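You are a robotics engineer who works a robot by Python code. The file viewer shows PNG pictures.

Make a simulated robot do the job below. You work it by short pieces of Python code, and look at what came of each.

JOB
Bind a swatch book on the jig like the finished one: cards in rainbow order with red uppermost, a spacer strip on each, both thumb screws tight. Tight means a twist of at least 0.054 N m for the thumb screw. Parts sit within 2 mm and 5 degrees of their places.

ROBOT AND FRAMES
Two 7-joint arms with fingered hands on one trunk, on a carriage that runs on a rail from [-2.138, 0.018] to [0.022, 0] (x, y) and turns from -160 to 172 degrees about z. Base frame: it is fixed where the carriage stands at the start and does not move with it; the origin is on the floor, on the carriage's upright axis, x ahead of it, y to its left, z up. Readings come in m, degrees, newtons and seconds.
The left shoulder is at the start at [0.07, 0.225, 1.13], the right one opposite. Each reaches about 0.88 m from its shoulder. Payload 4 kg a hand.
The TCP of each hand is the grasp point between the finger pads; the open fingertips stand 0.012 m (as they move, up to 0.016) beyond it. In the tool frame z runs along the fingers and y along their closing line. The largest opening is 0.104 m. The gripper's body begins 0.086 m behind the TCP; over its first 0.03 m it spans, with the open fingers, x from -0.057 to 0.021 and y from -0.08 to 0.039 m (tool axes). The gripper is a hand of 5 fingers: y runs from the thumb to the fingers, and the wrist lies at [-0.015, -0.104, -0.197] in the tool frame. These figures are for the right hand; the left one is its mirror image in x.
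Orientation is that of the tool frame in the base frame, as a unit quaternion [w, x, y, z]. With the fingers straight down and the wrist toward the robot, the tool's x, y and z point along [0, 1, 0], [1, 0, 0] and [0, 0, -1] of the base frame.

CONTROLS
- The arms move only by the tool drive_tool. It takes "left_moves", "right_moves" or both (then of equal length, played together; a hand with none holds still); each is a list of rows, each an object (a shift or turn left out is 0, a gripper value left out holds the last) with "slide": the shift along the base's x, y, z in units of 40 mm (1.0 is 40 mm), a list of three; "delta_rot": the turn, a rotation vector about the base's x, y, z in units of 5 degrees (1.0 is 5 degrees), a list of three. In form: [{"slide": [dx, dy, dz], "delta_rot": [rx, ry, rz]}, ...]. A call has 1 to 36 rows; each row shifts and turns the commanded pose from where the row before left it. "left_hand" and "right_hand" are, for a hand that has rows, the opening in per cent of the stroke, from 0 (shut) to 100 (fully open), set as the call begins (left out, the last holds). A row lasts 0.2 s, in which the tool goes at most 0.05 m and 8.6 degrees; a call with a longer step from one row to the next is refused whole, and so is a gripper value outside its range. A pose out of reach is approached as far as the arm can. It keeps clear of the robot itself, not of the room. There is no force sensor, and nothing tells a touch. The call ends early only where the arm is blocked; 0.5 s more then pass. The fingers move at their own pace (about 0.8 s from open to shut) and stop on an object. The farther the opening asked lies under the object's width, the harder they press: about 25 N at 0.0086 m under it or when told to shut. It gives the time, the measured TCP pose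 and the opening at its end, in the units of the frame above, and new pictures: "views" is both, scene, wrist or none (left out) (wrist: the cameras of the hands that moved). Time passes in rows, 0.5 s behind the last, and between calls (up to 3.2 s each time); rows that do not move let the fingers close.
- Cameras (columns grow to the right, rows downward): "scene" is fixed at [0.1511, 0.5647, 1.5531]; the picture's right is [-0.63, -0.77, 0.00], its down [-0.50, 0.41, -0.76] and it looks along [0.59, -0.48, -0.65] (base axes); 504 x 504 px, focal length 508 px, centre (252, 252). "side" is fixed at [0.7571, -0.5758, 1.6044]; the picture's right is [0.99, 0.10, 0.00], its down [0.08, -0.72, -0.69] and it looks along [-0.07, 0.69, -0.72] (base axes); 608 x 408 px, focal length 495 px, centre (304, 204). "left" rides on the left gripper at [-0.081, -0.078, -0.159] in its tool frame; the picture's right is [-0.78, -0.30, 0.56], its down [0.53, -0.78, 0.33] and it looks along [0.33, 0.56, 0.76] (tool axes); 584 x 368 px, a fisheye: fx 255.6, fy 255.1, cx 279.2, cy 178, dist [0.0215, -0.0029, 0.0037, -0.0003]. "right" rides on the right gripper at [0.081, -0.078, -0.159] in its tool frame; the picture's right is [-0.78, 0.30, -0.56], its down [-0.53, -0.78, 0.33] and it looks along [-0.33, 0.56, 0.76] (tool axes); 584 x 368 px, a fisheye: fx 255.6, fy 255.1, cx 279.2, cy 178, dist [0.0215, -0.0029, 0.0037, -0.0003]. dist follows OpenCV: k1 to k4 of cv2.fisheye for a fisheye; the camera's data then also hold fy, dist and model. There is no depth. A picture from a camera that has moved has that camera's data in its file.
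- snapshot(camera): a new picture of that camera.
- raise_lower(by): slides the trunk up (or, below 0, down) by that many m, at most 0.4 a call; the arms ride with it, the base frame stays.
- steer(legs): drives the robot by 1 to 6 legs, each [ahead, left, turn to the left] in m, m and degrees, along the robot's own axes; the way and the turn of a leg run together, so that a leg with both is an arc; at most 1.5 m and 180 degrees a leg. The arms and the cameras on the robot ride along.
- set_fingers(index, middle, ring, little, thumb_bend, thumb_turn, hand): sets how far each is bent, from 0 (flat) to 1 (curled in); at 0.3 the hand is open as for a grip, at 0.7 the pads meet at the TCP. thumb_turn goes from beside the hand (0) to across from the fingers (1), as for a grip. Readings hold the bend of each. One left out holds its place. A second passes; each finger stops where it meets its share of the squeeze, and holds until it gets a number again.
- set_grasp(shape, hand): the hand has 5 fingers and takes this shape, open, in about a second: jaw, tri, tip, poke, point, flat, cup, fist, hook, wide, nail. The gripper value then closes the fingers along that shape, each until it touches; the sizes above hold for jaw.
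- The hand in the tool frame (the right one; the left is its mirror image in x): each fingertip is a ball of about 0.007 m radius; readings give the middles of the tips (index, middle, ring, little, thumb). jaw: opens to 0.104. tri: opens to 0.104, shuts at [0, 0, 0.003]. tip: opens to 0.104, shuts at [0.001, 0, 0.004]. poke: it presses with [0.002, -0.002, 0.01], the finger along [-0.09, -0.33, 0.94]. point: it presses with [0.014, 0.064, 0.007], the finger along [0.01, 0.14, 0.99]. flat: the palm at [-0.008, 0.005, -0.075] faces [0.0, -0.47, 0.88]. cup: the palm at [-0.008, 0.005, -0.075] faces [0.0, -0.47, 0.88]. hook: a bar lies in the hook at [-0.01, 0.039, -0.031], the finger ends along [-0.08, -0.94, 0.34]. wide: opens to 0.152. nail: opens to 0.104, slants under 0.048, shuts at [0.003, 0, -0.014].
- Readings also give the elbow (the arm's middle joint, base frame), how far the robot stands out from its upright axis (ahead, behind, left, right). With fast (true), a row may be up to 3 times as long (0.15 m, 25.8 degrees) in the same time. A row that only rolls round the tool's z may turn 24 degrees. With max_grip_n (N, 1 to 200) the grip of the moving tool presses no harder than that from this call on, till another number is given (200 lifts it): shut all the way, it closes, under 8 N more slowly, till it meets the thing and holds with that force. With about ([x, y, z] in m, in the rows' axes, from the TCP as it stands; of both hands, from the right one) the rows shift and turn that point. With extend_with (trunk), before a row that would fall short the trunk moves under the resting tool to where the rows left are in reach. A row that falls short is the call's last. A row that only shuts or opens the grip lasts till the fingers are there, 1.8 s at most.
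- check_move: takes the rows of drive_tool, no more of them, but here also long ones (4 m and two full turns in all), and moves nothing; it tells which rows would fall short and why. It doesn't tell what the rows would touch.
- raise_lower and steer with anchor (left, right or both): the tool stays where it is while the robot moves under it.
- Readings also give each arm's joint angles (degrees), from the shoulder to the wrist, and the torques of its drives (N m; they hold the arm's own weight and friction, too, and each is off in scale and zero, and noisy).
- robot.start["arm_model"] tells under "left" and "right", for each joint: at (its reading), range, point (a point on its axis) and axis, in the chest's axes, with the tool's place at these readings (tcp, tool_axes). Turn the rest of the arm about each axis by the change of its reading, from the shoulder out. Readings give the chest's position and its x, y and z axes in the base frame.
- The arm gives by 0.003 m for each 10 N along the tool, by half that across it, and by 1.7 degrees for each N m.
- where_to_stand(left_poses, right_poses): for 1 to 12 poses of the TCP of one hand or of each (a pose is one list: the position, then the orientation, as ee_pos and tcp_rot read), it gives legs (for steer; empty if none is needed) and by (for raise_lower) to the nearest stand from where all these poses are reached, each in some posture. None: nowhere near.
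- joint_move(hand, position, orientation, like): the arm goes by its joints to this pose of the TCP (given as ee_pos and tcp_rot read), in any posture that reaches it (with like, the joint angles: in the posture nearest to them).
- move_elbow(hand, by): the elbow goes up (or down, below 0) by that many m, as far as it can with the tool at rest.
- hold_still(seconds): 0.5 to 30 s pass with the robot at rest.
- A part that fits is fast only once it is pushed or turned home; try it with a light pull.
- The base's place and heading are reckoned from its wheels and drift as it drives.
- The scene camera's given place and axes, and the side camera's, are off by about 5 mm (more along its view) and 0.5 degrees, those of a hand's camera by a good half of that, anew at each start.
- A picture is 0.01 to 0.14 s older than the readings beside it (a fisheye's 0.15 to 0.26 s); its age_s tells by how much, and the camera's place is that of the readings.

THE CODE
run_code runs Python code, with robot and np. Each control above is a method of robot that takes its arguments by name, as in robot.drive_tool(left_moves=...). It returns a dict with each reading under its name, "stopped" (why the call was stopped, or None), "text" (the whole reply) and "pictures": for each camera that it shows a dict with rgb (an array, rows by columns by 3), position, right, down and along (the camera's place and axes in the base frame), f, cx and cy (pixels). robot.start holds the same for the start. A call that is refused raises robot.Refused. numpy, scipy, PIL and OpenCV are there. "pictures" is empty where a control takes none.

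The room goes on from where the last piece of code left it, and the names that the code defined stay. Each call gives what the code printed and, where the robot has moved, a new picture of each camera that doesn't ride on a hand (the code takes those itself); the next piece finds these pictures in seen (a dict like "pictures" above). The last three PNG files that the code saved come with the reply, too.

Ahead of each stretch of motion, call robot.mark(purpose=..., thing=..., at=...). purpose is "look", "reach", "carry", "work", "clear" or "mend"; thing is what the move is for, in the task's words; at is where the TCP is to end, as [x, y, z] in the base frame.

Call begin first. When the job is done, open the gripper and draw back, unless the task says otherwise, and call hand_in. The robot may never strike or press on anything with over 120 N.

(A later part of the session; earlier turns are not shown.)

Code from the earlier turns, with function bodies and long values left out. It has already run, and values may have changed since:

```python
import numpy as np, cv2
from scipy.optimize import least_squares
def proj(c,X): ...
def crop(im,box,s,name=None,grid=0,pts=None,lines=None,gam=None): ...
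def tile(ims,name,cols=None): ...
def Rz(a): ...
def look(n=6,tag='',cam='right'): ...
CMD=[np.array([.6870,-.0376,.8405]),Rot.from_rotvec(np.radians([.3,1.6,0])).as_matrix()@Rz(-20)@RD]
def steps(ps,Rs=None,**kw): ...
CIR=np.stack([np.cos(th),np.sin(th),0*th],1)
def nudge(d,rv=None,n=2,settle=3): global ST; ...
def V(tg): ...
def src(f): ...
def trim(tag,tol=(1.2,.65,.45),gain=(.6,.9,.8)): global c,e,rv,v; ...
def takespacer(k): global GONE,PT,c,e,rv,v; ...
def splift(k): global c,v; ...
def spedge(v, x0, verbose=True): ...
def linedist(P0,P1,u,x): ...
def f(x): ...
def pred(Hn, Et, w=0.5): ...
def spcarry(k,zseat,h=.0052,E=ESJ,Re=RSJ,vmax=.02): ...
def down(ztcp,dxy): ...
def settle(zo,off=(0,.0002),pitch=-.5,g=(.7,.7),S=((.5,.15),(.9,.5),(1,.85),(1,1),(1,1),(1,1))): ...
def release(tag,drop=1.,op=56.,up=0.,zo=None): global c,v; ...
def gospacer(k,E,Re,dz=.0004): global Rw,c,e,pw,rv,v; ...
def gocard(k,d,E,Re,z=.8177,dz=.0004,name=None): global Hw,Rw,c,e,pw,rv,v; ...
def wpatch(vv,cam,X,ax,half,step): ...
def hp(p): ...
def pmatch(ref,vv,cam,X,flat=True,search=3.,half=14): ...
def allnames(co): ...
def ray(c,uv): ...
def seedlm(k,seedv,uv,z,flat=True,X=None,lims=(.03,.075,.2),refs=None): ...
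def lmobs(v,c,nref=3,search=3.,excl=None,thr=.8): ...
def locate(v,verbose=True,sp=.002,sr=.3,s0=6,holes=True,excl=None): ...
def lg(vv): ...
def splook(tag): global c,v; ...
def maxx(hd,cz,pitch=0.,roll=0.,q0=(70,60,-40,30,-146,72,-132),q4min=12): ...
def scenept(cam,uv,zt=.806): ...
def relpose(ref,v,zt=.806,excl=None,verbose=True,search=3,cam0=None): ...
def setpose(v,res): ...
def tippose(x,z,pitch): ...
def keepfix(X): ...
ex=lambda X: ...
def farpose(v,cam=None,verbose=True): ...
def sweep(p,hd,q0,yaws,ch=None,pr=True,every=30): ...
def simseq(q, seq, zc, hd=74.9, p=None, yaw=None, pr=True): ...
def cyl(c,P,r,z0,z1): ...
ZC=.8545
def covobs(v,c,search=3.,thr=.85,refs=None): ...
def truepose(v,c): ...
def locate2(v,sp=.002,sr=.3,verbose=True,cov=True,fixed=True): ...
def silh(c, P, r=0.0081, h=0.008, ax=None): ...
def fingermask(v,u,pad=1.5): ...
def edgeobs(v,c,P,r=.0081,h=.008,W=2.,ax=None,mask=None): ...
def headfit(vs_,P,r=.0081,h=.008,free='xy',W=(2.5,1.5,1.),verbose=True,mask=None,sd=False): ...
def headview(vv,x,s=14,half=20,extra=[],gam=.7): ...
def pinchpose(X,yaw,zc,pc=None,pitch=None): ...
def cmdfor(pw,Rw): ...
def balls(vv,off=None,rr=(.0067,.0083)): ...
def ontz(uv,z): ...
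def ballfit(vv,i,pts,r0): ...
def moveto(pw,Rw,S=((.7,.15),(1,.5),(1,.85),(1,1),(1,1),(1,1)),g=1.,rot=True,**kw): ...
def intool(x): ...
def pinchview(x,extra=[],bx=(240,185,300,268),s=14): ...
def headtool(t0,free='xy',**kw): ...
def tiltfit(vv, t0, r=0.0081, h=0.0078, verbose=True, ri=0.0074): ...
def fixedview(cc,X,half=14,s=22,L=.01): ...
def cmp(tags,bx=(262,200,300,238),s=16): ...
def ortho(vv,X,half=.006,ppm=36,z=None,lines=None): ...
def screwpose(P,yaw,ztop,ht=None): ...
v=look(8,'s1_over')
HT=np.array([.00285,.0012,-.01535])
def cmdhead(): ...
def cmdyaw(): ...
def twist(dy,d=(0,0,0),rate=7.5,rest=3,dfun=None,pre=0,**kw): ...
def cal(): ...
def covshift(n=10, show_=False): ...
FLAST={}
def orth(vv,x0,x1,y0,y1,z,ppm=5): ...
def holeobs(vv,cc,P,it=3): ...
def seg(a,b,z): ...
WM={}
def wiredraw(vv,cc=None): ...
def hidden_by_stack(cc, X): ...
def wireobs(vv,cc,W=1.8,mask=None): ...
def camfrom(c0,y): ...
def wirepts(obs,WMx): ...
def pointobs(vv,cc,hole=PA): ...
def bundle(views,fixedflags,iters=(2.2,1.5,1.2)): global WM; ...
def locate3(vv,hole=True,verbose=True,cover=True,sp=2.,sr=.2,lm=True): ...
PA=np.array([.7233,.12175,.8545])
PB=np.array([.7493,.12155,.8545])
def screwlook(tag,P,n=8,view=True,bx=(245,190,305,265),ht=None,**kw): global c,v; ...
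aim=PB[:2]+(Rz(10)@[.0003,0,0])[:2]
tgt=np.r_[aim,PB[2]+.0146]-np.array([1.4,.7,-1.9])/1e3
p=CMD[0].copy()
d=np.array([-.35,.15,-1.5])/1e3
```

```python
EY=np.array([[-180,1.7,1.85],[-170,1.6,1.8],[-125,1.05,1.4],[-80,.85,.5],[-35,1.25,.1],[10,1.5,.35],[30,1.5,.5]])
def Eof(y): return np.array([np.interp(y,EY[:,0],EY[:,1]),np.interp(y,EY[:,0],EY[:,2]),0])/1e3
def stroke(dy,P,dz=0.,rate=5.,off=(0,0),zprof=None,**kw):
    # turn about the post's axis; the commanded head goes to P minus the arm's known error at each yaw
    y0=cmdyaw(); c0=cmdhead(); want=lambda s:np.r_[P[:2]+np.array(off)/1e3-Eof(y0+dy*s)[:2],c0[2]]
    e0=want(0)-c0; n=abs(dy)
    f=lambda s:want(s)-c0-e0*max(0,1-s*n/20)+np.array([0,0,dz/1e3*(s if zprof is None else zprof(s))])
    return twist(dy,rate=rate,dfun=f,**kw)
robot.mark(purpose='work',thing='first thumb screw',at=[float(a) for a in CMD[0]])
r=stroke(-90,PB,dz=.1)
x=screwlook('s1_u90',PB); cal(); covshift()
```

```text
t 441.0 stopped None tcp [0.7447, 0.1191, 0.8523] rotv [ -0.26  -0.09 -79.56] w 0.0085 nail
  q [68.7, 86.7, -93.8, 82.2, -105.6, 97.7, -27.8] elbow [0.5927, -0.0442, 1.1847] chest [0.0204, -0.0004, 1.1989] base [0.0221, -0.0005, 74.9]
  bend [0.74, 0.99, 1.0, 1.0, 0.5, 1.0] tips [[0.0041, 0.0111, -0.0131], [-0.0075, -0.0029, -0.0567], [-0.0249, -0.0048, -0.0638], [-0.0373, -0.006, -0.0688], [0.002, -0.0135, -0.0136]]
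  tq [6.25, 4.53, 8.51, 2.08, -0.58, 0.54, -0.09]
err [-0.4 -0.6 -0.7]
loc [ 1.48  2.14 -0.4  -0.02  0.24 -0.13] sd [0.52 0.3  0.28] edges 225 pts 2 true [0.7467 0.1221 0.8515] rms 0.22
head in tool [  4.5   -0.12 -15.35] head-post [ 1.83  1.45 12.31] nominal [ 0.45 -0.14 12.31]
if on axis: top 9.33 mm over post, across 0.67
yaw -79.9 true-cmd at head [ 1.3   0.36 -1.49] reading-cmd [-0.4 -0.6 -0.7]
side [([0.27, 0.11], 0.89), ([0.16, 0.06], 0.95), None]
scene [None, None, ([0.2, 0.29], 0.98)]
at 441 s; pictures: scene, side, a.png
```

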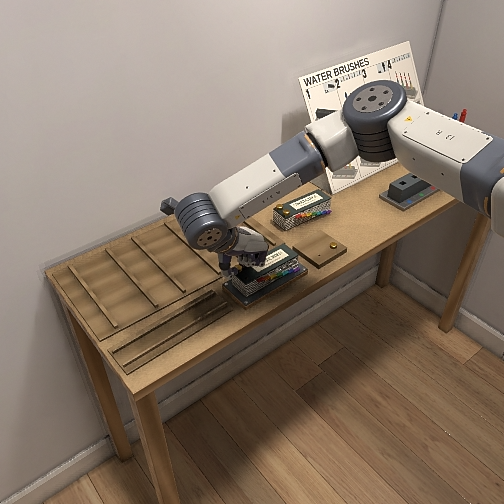

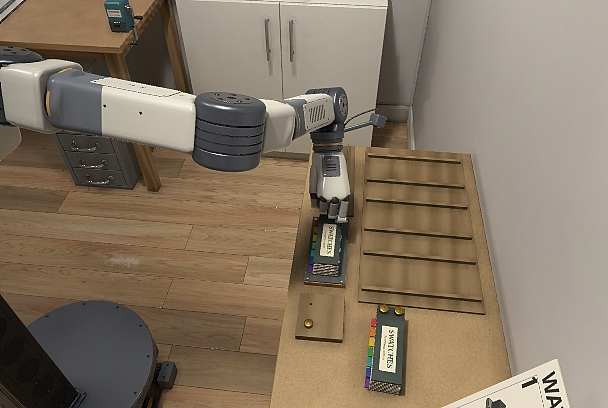

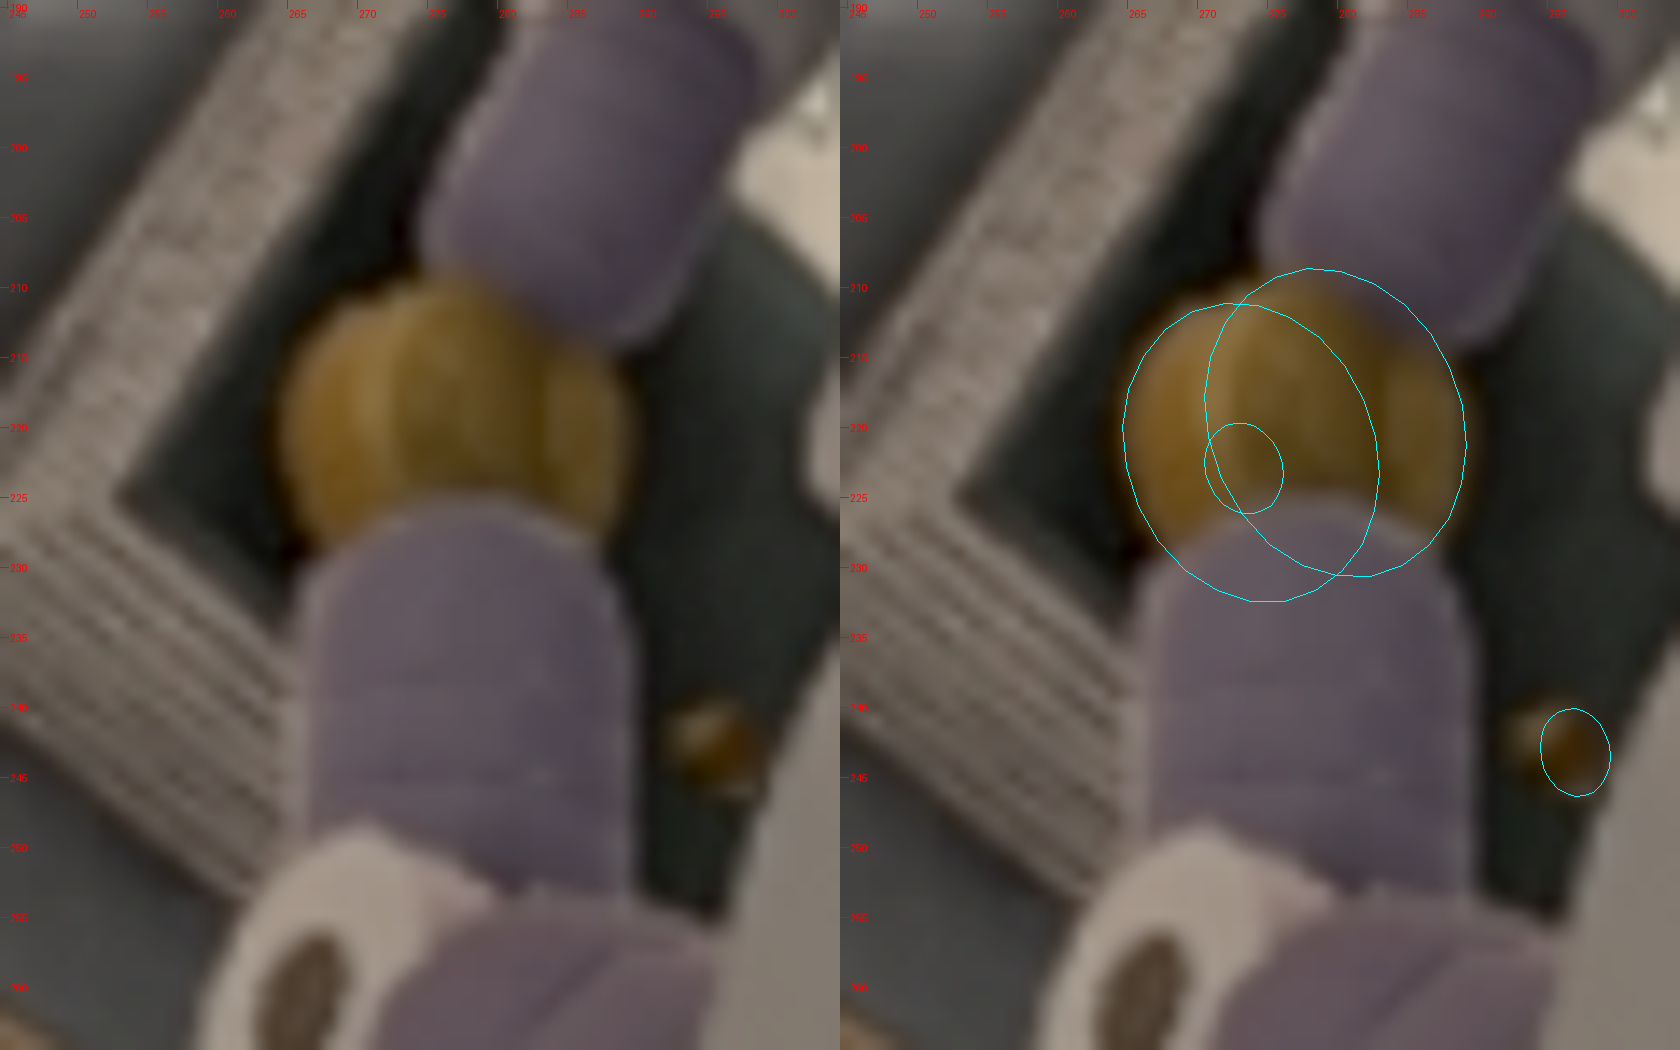

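```python
p=CMD[0].copy(); d=np.array([-.3,0,-2.])/1e3
r=steps([p+d*.35,p+d*.7,p+d,p+d,p+d])
x=screwlook('s1_u90b',PB); cal(); covshift()
```

```text
t 442.2 stopped None tcp [0.7438, 0.1195, 0.8507] rotv [ -0.26  -0.09 -79.45] w 0.0088 nail
  q [68.6, 86.7, -93.8, 82.4, -105.6, 97.6, -27.7] elbow [0.5927, -0.0442, 1.1847] chest [0.02, -0.0005, 1.1989] base [0.0221, -0.0005, 74.9]
  bend [0.74, 0.99, 1.0, 1.0, 0.5, 1.0] tips [[0.0041, 0.0111, -0.0131], [-0.0075, -0.0029, -0.0567], [-0.0249, -0.0048, -0.0638], [-0.0373, -0.006, -0.0688], [0.002, -0.0135, -0.0136]]
  tq [5.54, 4.75, 8.17, 1.35, -0.3, 0.58, -0.06]
err [-1.  -0.2 -0.3]
loc [ 0.89  1.39 -2.3   0.04  0.27  0.05] sd [0.54 0.3  0.28] edges 230 pts 2 true [0.7458 0.1222 0.8509] rms 0.23
head in tool [  4.29   0.19 -15.35] head-post [ 0.76  1.21 11.75] nominal [-0.47 -0.05 11.75]
if on axis: top 9.85 mm over post, across -0.06
yaw -79.9 true-cmd at head [ 0.68  0.45 -0.05] reading-cmd [-1.  -0.2 -0.3]
side [([0.16, -0.04], 0.88), ([0.12, 0.08], 0.96), None]
scene [None, None, ([0.07, 0.38], 0.98)]
at 443 s; pictures: scene, side, a.png
```

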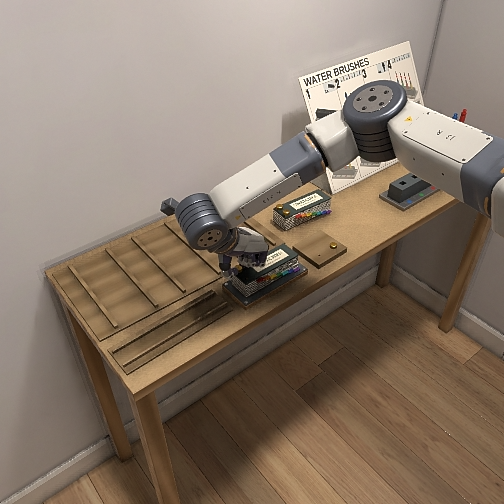

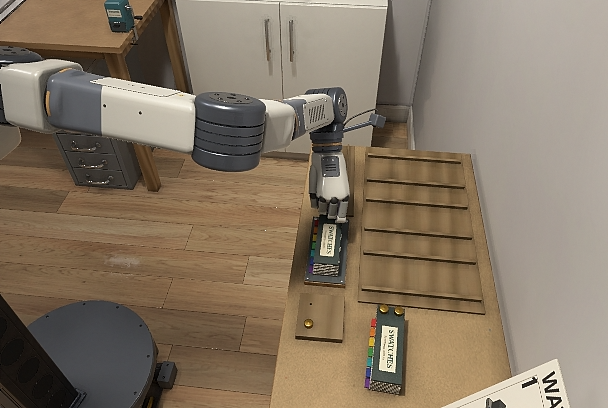

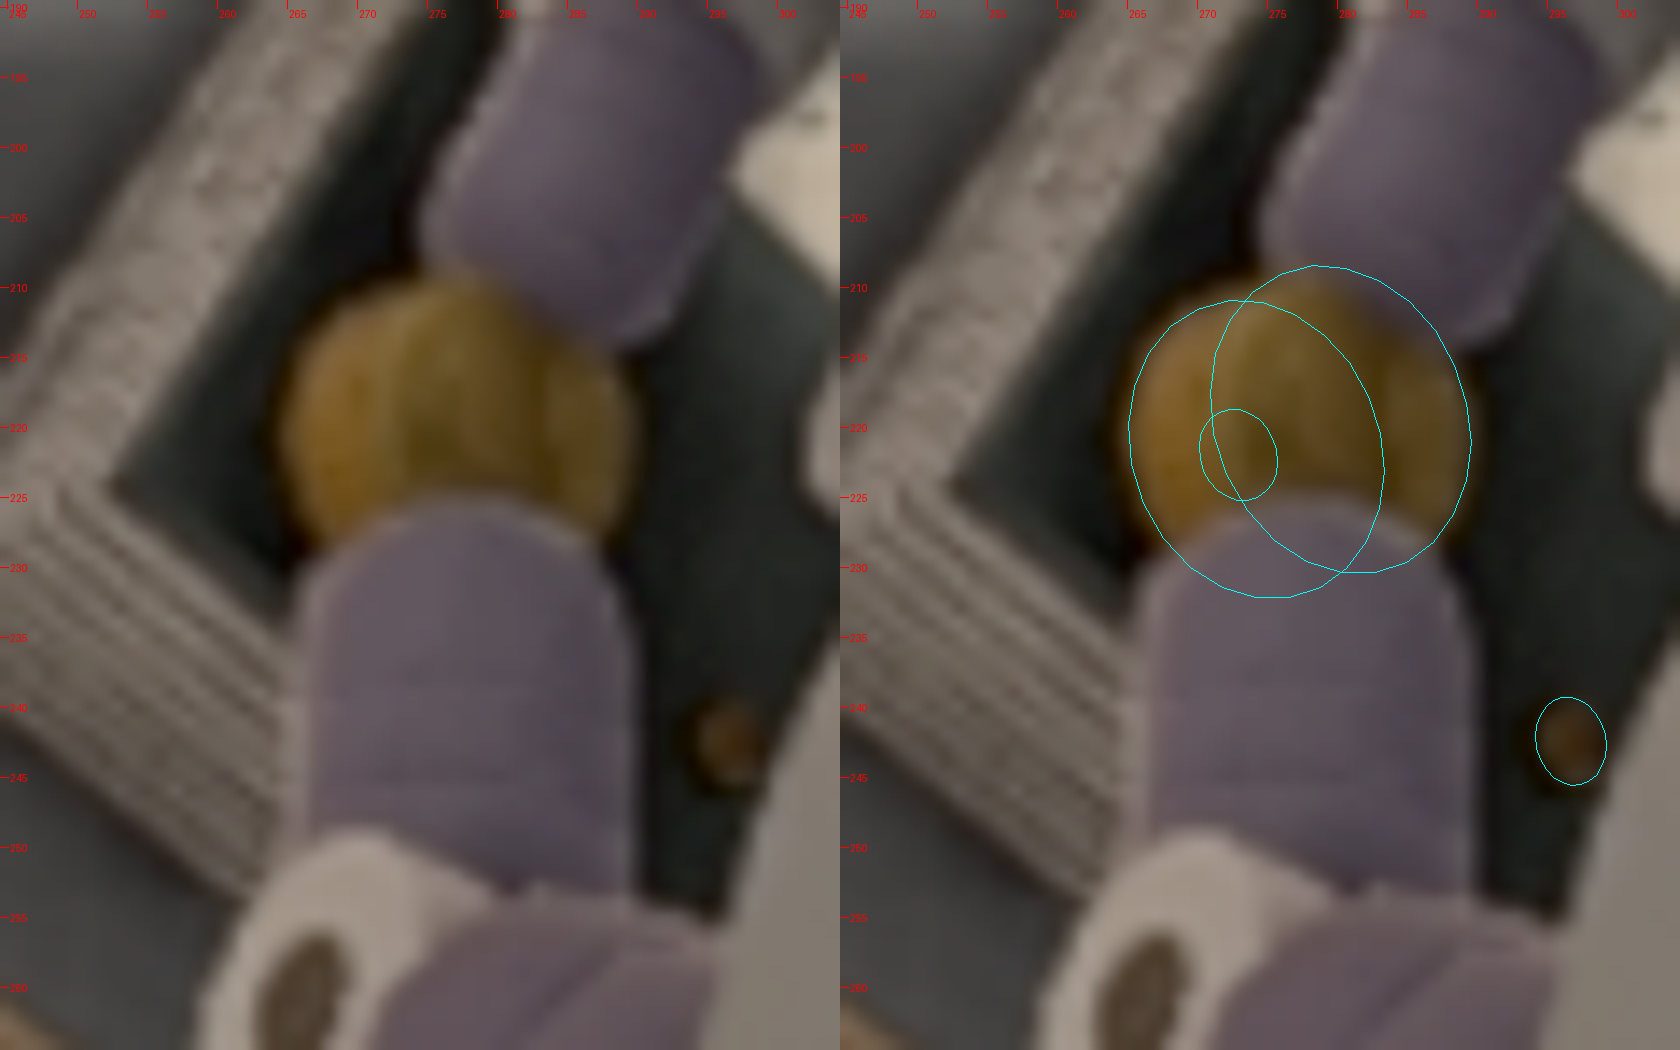

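```python
r=stroke(-90,PB,dz=0.)
x=screwlook('s1_u180',PB); cal(); covshift()
crop(np.clip(v['f32'],0,255).astype(np.uint8),(60,20,460,360),3,'b.png',gam=.75,lines=wiredraw(v))
```

```text
t 447.3 stopped None tcp [0.7454, 0.1237, 0.852] rotv [  -0.6     0.12 -169.7 ] w 0.0094 nail
  q [62.0, 78.8, -89.0, 43.4, -57.8, 102.1, 24.6] elbow [0.5984, -0.0038, 1.1628] chest [0.0205, -0.0003, 1.2023] base [0.0221, -0.0005, 74.9]
  bend [0.74, 0.99, 1.0, 1.0, 0.5, 1.0] tips [[0.0041, 0.0111, -0.0131], [-0.0075, -0.0029, -0.0567], [-0.0249, -0.0048, -0.0638], [-0.0373, -0.006, -0.0688], [0.0021, -0.0146, -0.0155]]
  tq [5.51, 6.48, 5.3, 0.52, 0.11, 0.41, -0.04]
err [-0.9  0.6  1. ]
loc [ 1.08  2.15 -1.4  -0.27 -0.14 -0.18] sd [0.51 0.39 0.18] edges 210 pts 2 true [0.7484 0.1246 0.8494] rms 0.50
head in tool [  3.95   0.31 -15.35] head-post [-0.48 -0.75 10.28] nominal [-1.55  0.18 10.28]
if on axis: top 10.24 mm over post, across 0.89
yaw -169.9 true-cmd at head [ 0.05  1.98 -1.52] reading-cmd [-0.9  0.6  1. ]
side [([-0.01, -0.91], 0.95), ([-0.13, -0.35], 0.94), None]
scene [None, ([-0.21, -0.88], 0.96), ([-0.22, -0.96], 0.96)]
at 447 s; pictures: scene, side, a.png, b.png
```

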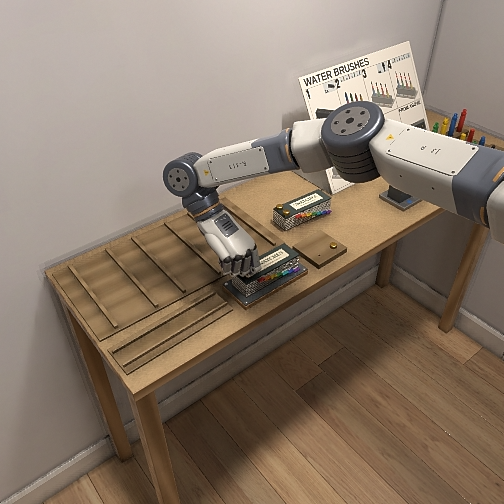

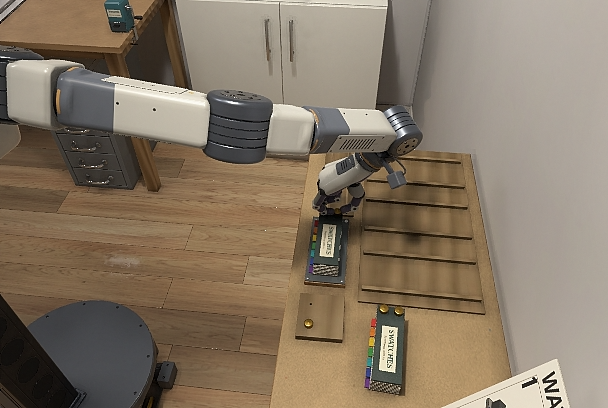

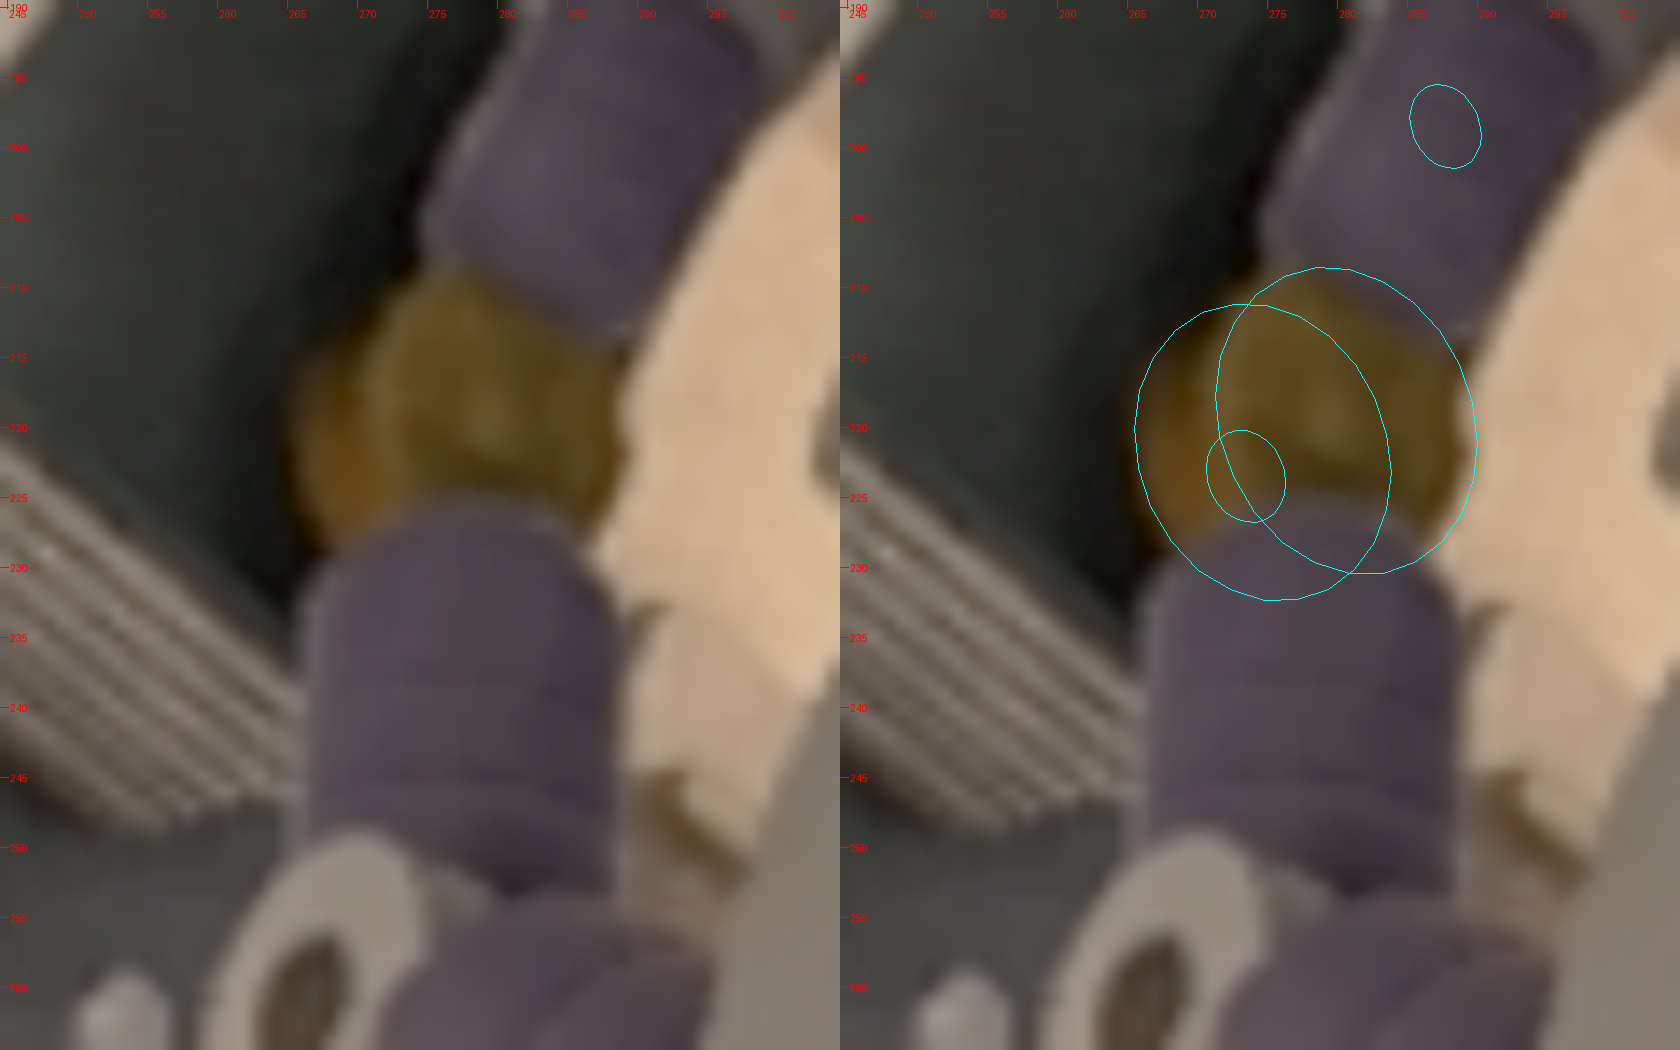

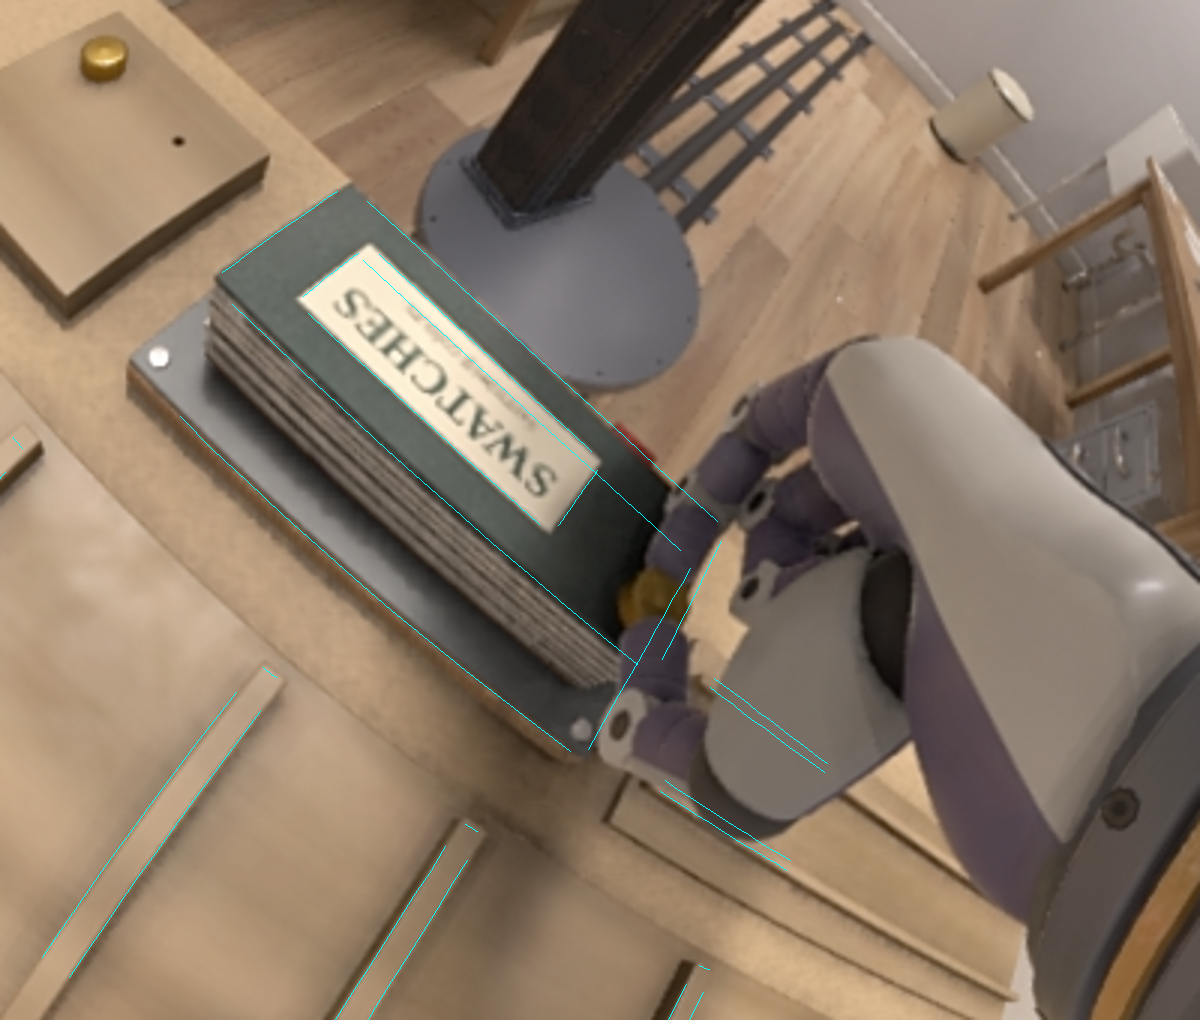

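```python
def covfit(vv,verbose=True,dz=False):
    # place of the front cover (x,y of the post line's middle, yaw) from its edges and the label's edges, camera held
    cc=vv['pnp']; y=np.zeros(4); O=(PA+PB)/2; W0={k:w for k,w in WM.items() if k[0] in 'cl'}
    T=lambda X,y:(X-O)@Rz(y[2]).T+O+np.r_[y[:2],y[3]]/1e3
    for w in (2.5,1.5,1.2):
        keep=dict(WM); WM.clear(); WM.update({k:(T(a[0],y),)+a[1:] for k,a in W0.items()})
        try: ob=wireobs(vv,cc,w)
        finally: WM.clear(); WM.update(keep)
        if len(ob)<8: return None
        X=wirepts(ob,W0); u=np.array([o[3] for o in ob]); n=np.array([o[4] for o in ob]); ks=[o[0] for o in ob]; cnt=np.array([ks.count(k) for k in ks])
        f=lambda y:np.r_[((proj(cc,T(X,y))-u)*n).sum(1)/(.25*np.sqrt(np.maximum(cnt/2,1))),y/[2,2,1,.5 if dz else .02]]
        o=least_squares(f,y,loss='soft_l1'); y=o.x
    sdv=np.sqrt(np.diag(np.linalg.inv(o.jac.T@o.jac)))
    if verbose: print('cover',y.round(2),'sd',sdv.round(2),{k:ks.count(k) for k in set(ks)})
    vv['cov']=y; return y
for t in ('s1_in2','s1_t135','s1_u90b','s1_u180'):
    vv=V(t); print(t); locate3(vv,cover=False); y=covfit(vv); X=vv['ptrue']+vv['Rtrue']@HT; x=headfit([vv],X,r=.008,h=.0078,free='xy',verbose=False); print('  head-post',((x[:3]-PB)*1e3).round(2))
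c=v['pnp']
sdn=FLAST['side']; a1,a2=fixedview(sdn,x[:3],half=16,s=24); tile([a1,a2],'a.png')
```

```text
s1_in2
loc [-0.39 -0.24 -2.15  0.04  0.06 -0.04] sd [0.18 0.31 0.24] edges 98 pts 15 true [0.7485 0.1184 0.8531] rms 0.12
cover [-0.41 -0.41  0.04  0.  ] sd [0.13 0.12 0.09 0.02] {'lN': 9, 'lF': 3, 'cF': 4, 'cN': 4, 'cT': 10, 'cH': 9, 'lT': 5}
  head-post [-0.35  0.02 13.97]
s1_t135
loc [ 2.87 -0.65 -0.83  0.19  0.13 -0.07] sd [0.66 0.4  0.24] edges 154 pts 3 true [0.749  0.1249 0.8521] rms 0.35
cover [ 0.51 -0.56  0.28 -0.  ] sd [0.24 0.12 0.19 0.02] {'lN': 15, 'lF': 18, 'cF': 26, 'cN': 16, 'lH': 2, 'cT': 3, 'lT': 5}
  head-post [ 1.73  1.41 12.99]
s1_u90b
loc [ 0.32  1.12 -2.23  0.11  0.11  0.08] sd [0.52 0.32 0.29] edges 196 pts 1 true [0.7457 0.1221 0.8507] rms 0.14
cover [ 0.32  1.12  0.1  -0.  ] sd [0.26 0.33 0.25 0.02] {'cF': 32, 'cT': 3}
  head-post [ 0.65  1.1  11.51]
s1_u180
loc [ 2.24  0.99 -1.18 -0.04 -0.02  0.19] sd [0.67 0.41 0.19] edges 103 pts 2 true [0.7488 0.1235 0.8501] rms 0.42
cover [ 0.57 -1.67  0.03 -0.  ] sd [0.21 0.09 0.16 0.02] {'lN': 18, 'lF': 18, 'cF': 29, 'cN': 25, 'lH': 5, 'cT': 10, 'lT': 5}
  head-post [-0.02 -1.88 10.94]
at 447 s; pictures: a.png
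```

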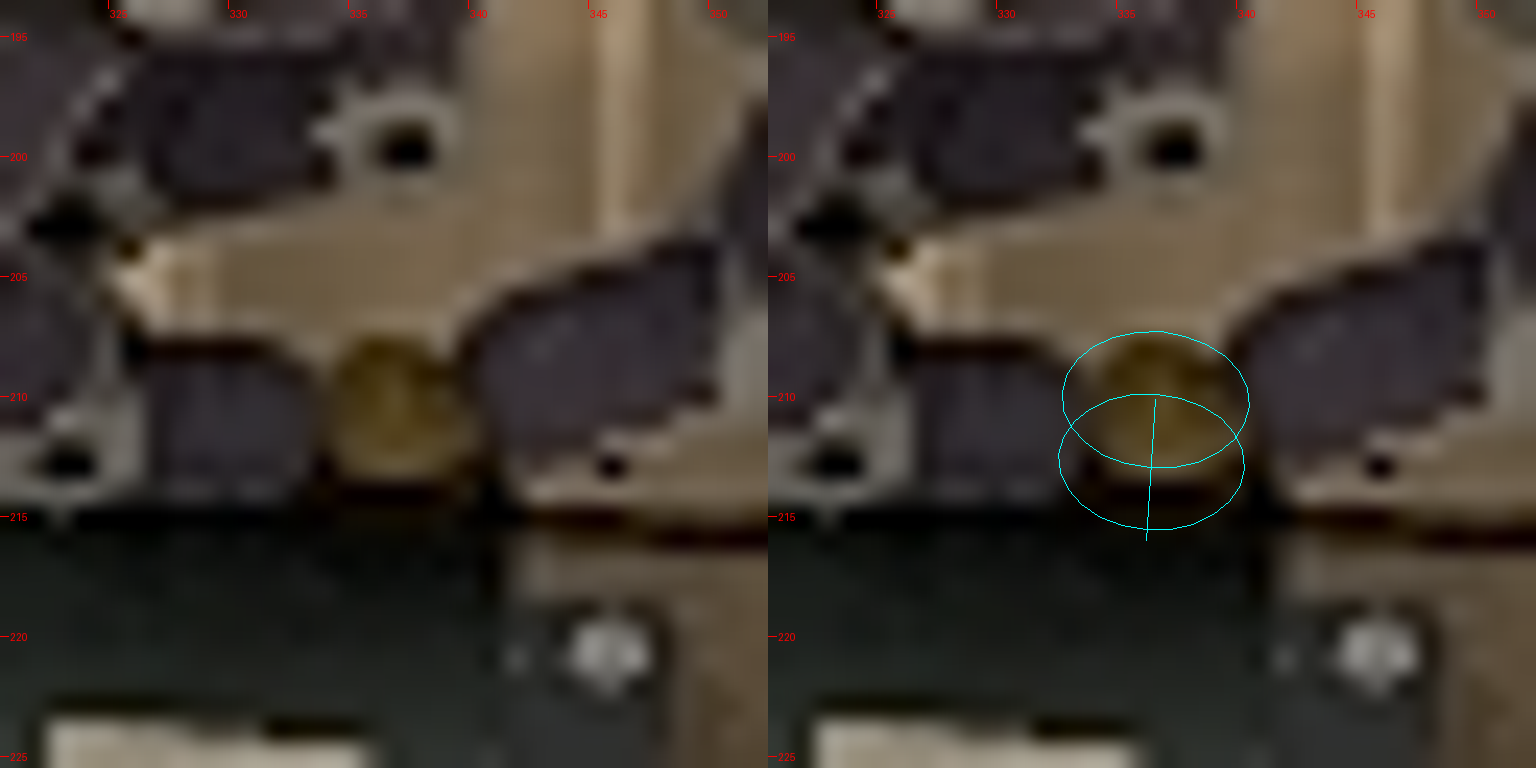

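```python
r=steps([CMD[0]+[0,.0004,0]]*5,right_hand=24.)
x=screwlook('s1_o1',PB,cover=False); y=covfit(v); cal(); covshift()
```

```text
t 449.1 stopped None tcp [0.7451, 0.1232, 0.8508] rotv [  -0.6     0.12 -169.7 ] w 0.026 nail
  q [62.0, 78.7, -89.1, 43.5, -57.7, 102.0, 24.5] elbow [0.5984, -0.0038, 1.1628] chest [0.0209, -0.0004, 1.2023] base [0.0221, -0.0005, 74.9]
  bend [0.71, 0.93, 0.95, 0.96, 0.5, 1.0] tips [[0.0023, 0.0197, -0.0141], [-0.0076, -0.0031, -0.0471], [-0.0257, -0.0067, -0.0553], [-0.0359, -0.0073, -0.0626], [0.0021, -0.0199, -0.0155]]
  tq [6.66, 5.45, 6.15, 0.62, 0.24, 0.67, 0.01]
err [-1.2 -0.3 -0.2]
loc [ 3.27  0.17 -1.92 -0.09 -0.01  0.13] sd [0.66 0.41 0.19] edges 102 pts 1 true [0.7489 0.1236 0.8493] rms 0.40
head in tool [  2.79   0.63 -15.35] head-post [-0.47 -0.77 10.15] nominal [-1.02 -0.93 10.15]
if on axis: top 10.09 mm over post, across 0.90
cover [ 0.6  -1.54 -0.03  0.  ] sd [0.21 0.08 0.17 0.02] {'lN': 18, 'lF': 18, 'cF': 29, 'cN': 20, 'lH': 5, 'cT': 10, 'lT': 5}
yaw -169.9 true-cmd at head [ 0.58  0.47 -1.65] reading-cmd [-1.2 -0.3 -0.2]
side [([0.0, -0.77], 0.95), ([-0.14, -0.25], 0.94), None]
scene [None, ([-0.2, -0.84], 0.95), ([-0.19, -0.79], 0.97)]
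at 449 s; pictures: scene, side, a.png
```

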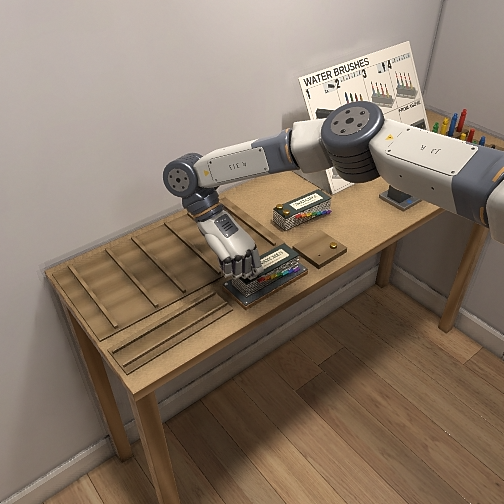

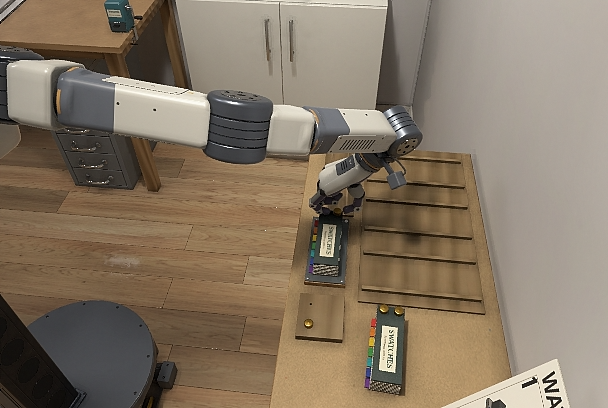

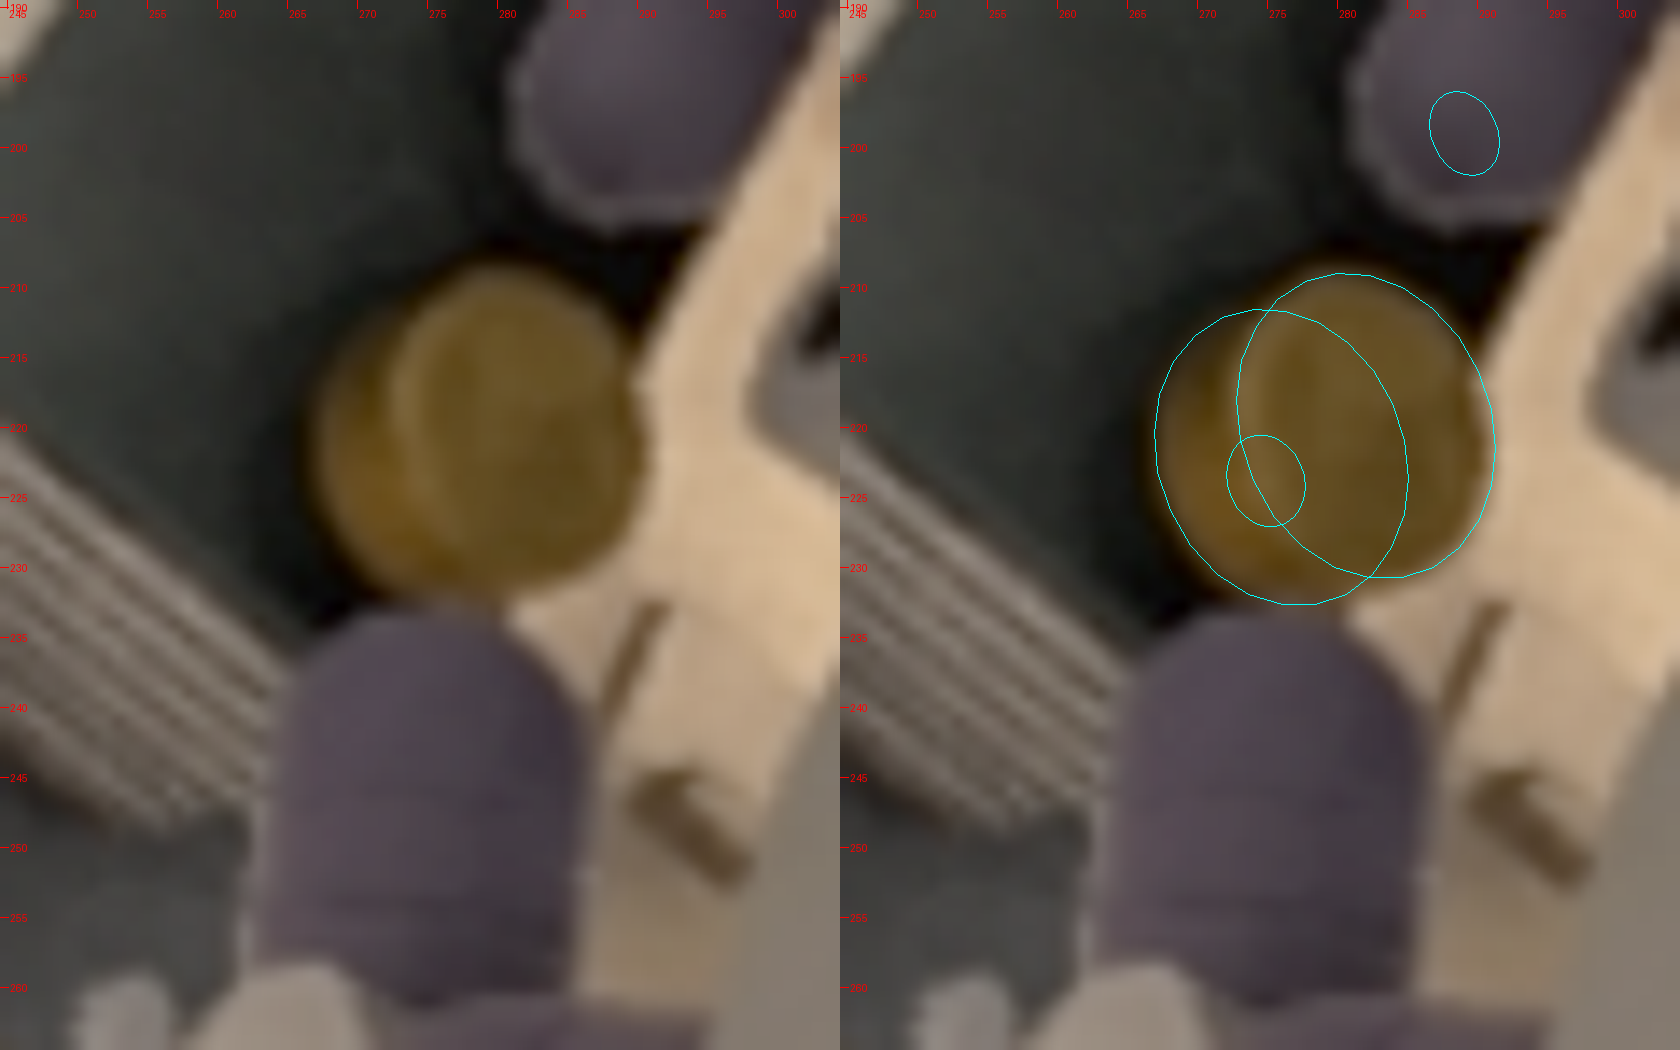

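```python
EY=np.array([[-180,.6,.7],[-170,.6,.7],[-125,1.0,1.1],[-80,.9,.45],[-35,1.25,.1],[10,1.4,.5],[30,1.4,.5]])
r=stroke(185,PB,dz=1.5,rate=8.3,off=(0,-.3),zprof=lambda s:min(1,s*8,(1-s)*8+.3))
x=screwlook('s1_r1',PB,cover=False); y=covfit(v); cal(); covshift()
x2=headfit([V('s1_o1'),v],x[:3],r=.008,h=.0078,free='xyz'); print('head-post',((x2[:3]-PB)*1e3).round(2))
```

```text
t 454.6 stopped None tcp [0.7483, 0.1179, 0.8508] rotv [-0.24 -0.08 14.86] w 0.026 nail
  q [68.4, 109.4, -104.1, 105.9, -140.2, 43.1, -91.4] elbow [0.5473, -0.1661, 1.2318] chest [0.0215, -0.0004, 1.2027] base [0.0221, -0.0005, 74.9]
  bend [0.71, 0.93, 0.95, 0.96, 0.5, 1.0] tips [[0.0023, 0.0197, -0.0141], [-0.0076, -0.0031, -0.0471], [-0.0257, -0.0067, -0.0553], [-0.0359, -0.0073, -0.0626], [0.0021, -0.0199, -0.0155]]
  tq [-1.26, 4.85, 9.31, 2.07, -0.62, 0.28, 0.07]
err [-1.3  0.4 -0.6]
loc [ 0.22  0.7  -1.98  0.08 -0.05  0.07] sd [0.22 0.32 0.27] edges 83 pts 13 true [0.7493 0.1184 0.8494] rms 0.11
head in tool [  1.98   1.3  -15.35] head-post [ 0.69 -0.9  10.2 ] nominal [ 0.37 -0.08 10.2 ]
if on axis: top 11.57 mm over post, across -0.43
cover [-0.04 -1.21 -0.2   0.  ] sd [0.13 0.12 0.1  0.02] {'lN': 10, 'lF': 5, 'cF': 6, 'cN': 3, 'cT': 10, 'cH': 7, 'lT': 5}
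yaw 15.1 true-cmd at head [ 1.77  0.72 -2.05] reading-cmd [-1.3  0.4 -0.6]
side [([0.0, -0.73], 0.94), ([-0.12, -0.25], 0.94), None]
scene [None, ([-0.36, -11.16], 0.9), ([-0.18, -0.76], 0.97)]
head [749.38 120.67 865.31   8.     7.8 ] n [57, 49] rms 0.33
head-post [ 0.08 -0.88 10.81]
at 455 s; pictures: scene, side, a.png
```

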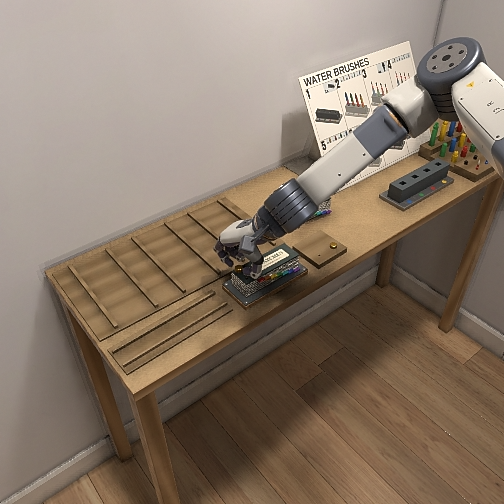

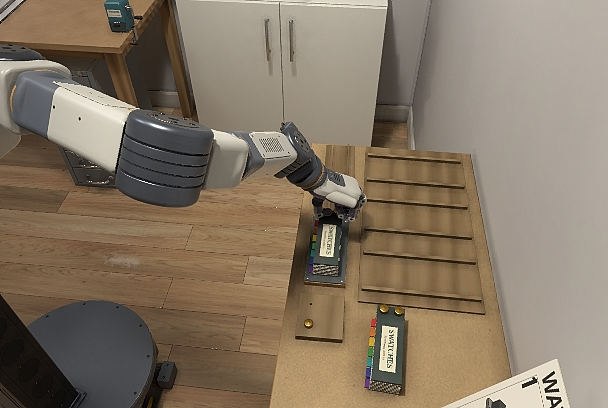

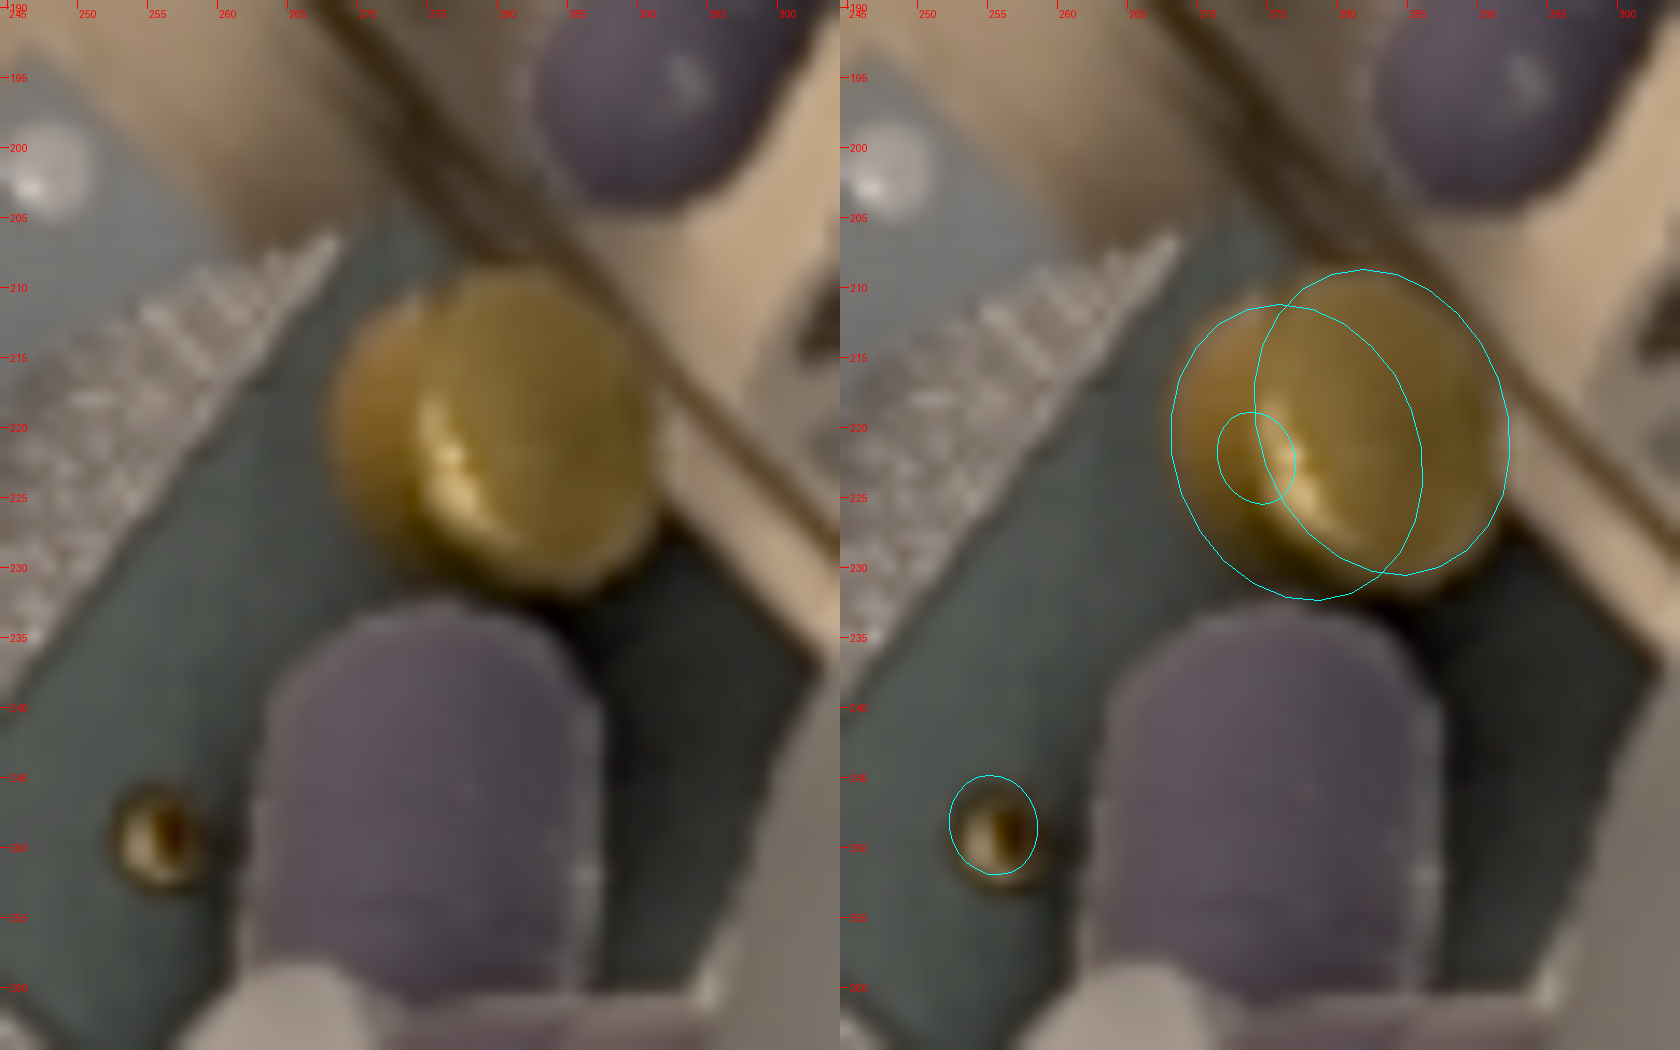

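```python
def headlook(tag,P,zt,view=True,bx=(245,190,305,265),cs=True,n=8):
    global v,c
    v=look(n,tag); c=locate3(v,cover=False)
    X=v['ptrue']+v['Rtrue']@np.array([.003,.0012,-.015]); d=X-c['t']; X=c['t']+d*(P[2]+zt/1e3-c['t'][2])/d[2]
    for _ in range(2): x=headfit([v],X,r=.008,h=.0078,free='xy',verbose=False); X=x[:3]
    t=v['Rtrue'].T@(x[:3]-v['ptrue']); v['ht']=t; v['head']=x[:3]
    print('head in tool',(t*1e3).round(2),'head-post',((x[:3]-P)*1e3).round(2),'nails over cover %.2f'%((v['ptrue'][2]+.0065-ZC)*1e3),'w',ST['right_width'])
    covfit(v); 
    if cs: covshift()
    if view:
        im=np.clip(v['f32'],0,255).astype(np.uint8)
        tile([crop(im,bx,14,grid=5,gam=.65),crop(im,bx,14,grid=5,gam=.65,lines=cyl(c,x,.008,x[2]-.0078,x[2])+[proj(c,P_+CIR*.0025) for P_ in (PA,PB)])],'a.png')
    return x
r=steps([CMD[0]+[-.0002,-.0003,0]]*6,right_hand=0.,max_grip_n=4)
x=headlook('s1_g2',PB,10.8); cal()
```

```text
t 456.6 stopped None tcp [0.7484, 0.1178, 0.8512] rotv [-0.24 -0.24 14.86] w 0.0115 nail
  q [68.4, 109.4, -104.1, 106.0, -140.2, 43.2, -91.4] elbow [0.5473, -0.1661, 1.2318] chest [0.0215, -0.0004, 1.2027] base [0.0221, -0.0005, 74.9]
  bend [0.74, 0.98, 0.99, 1.0, 0.5, 1.0] tips [[0.0045, 0.0121, -0.0131], [-0.0085, -0.003, -0.0555], [-0.0254, -0.0059, -0.0616], [-0.0358, -0.0073, -0.067], [0.0035, -0.0152, -0.0151]]
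  tq [-0.93, 4.52, 8.55, 2.25, -0.63, 0.09, 0.0]
err [-1.   0.6 -0.2]
loc [ 0.18  0.62 -1.76  0.1  -0.06 -0.03] sd [0.18 0.28 0.25] edges 83 pts 15 true [0.7493 0.1181 0.85  ] rms 0.12
head in tool [  3.15   1.37 -15.34] head-post [ 0.52  0.02 10.8 ] nails over cover 1.97 w 0.0115
cover [-0.46 -0.63  0.05 -0.  ] sd [0.14 0.11 0.1  0.02] {'lN': 10, 'lF': 5, 'cF': 6, 'cN': 4, 'cT': 10, 'cH': 8, 'lT': 5}
side [([-0.21, -0.42], 0.95), ([-0.24, -0.09], 0.93), None]
scene [None, ([-0.41, -10.91], 0.91), ([-0.18, -0.32], 0.98)]
yaw 15.1 true-cmd at head [ 2.03  0.78 -1.44] reading-cmd [-1.   0.6 -0.2]
at 457 s; pictures: scene, side, a.png
```

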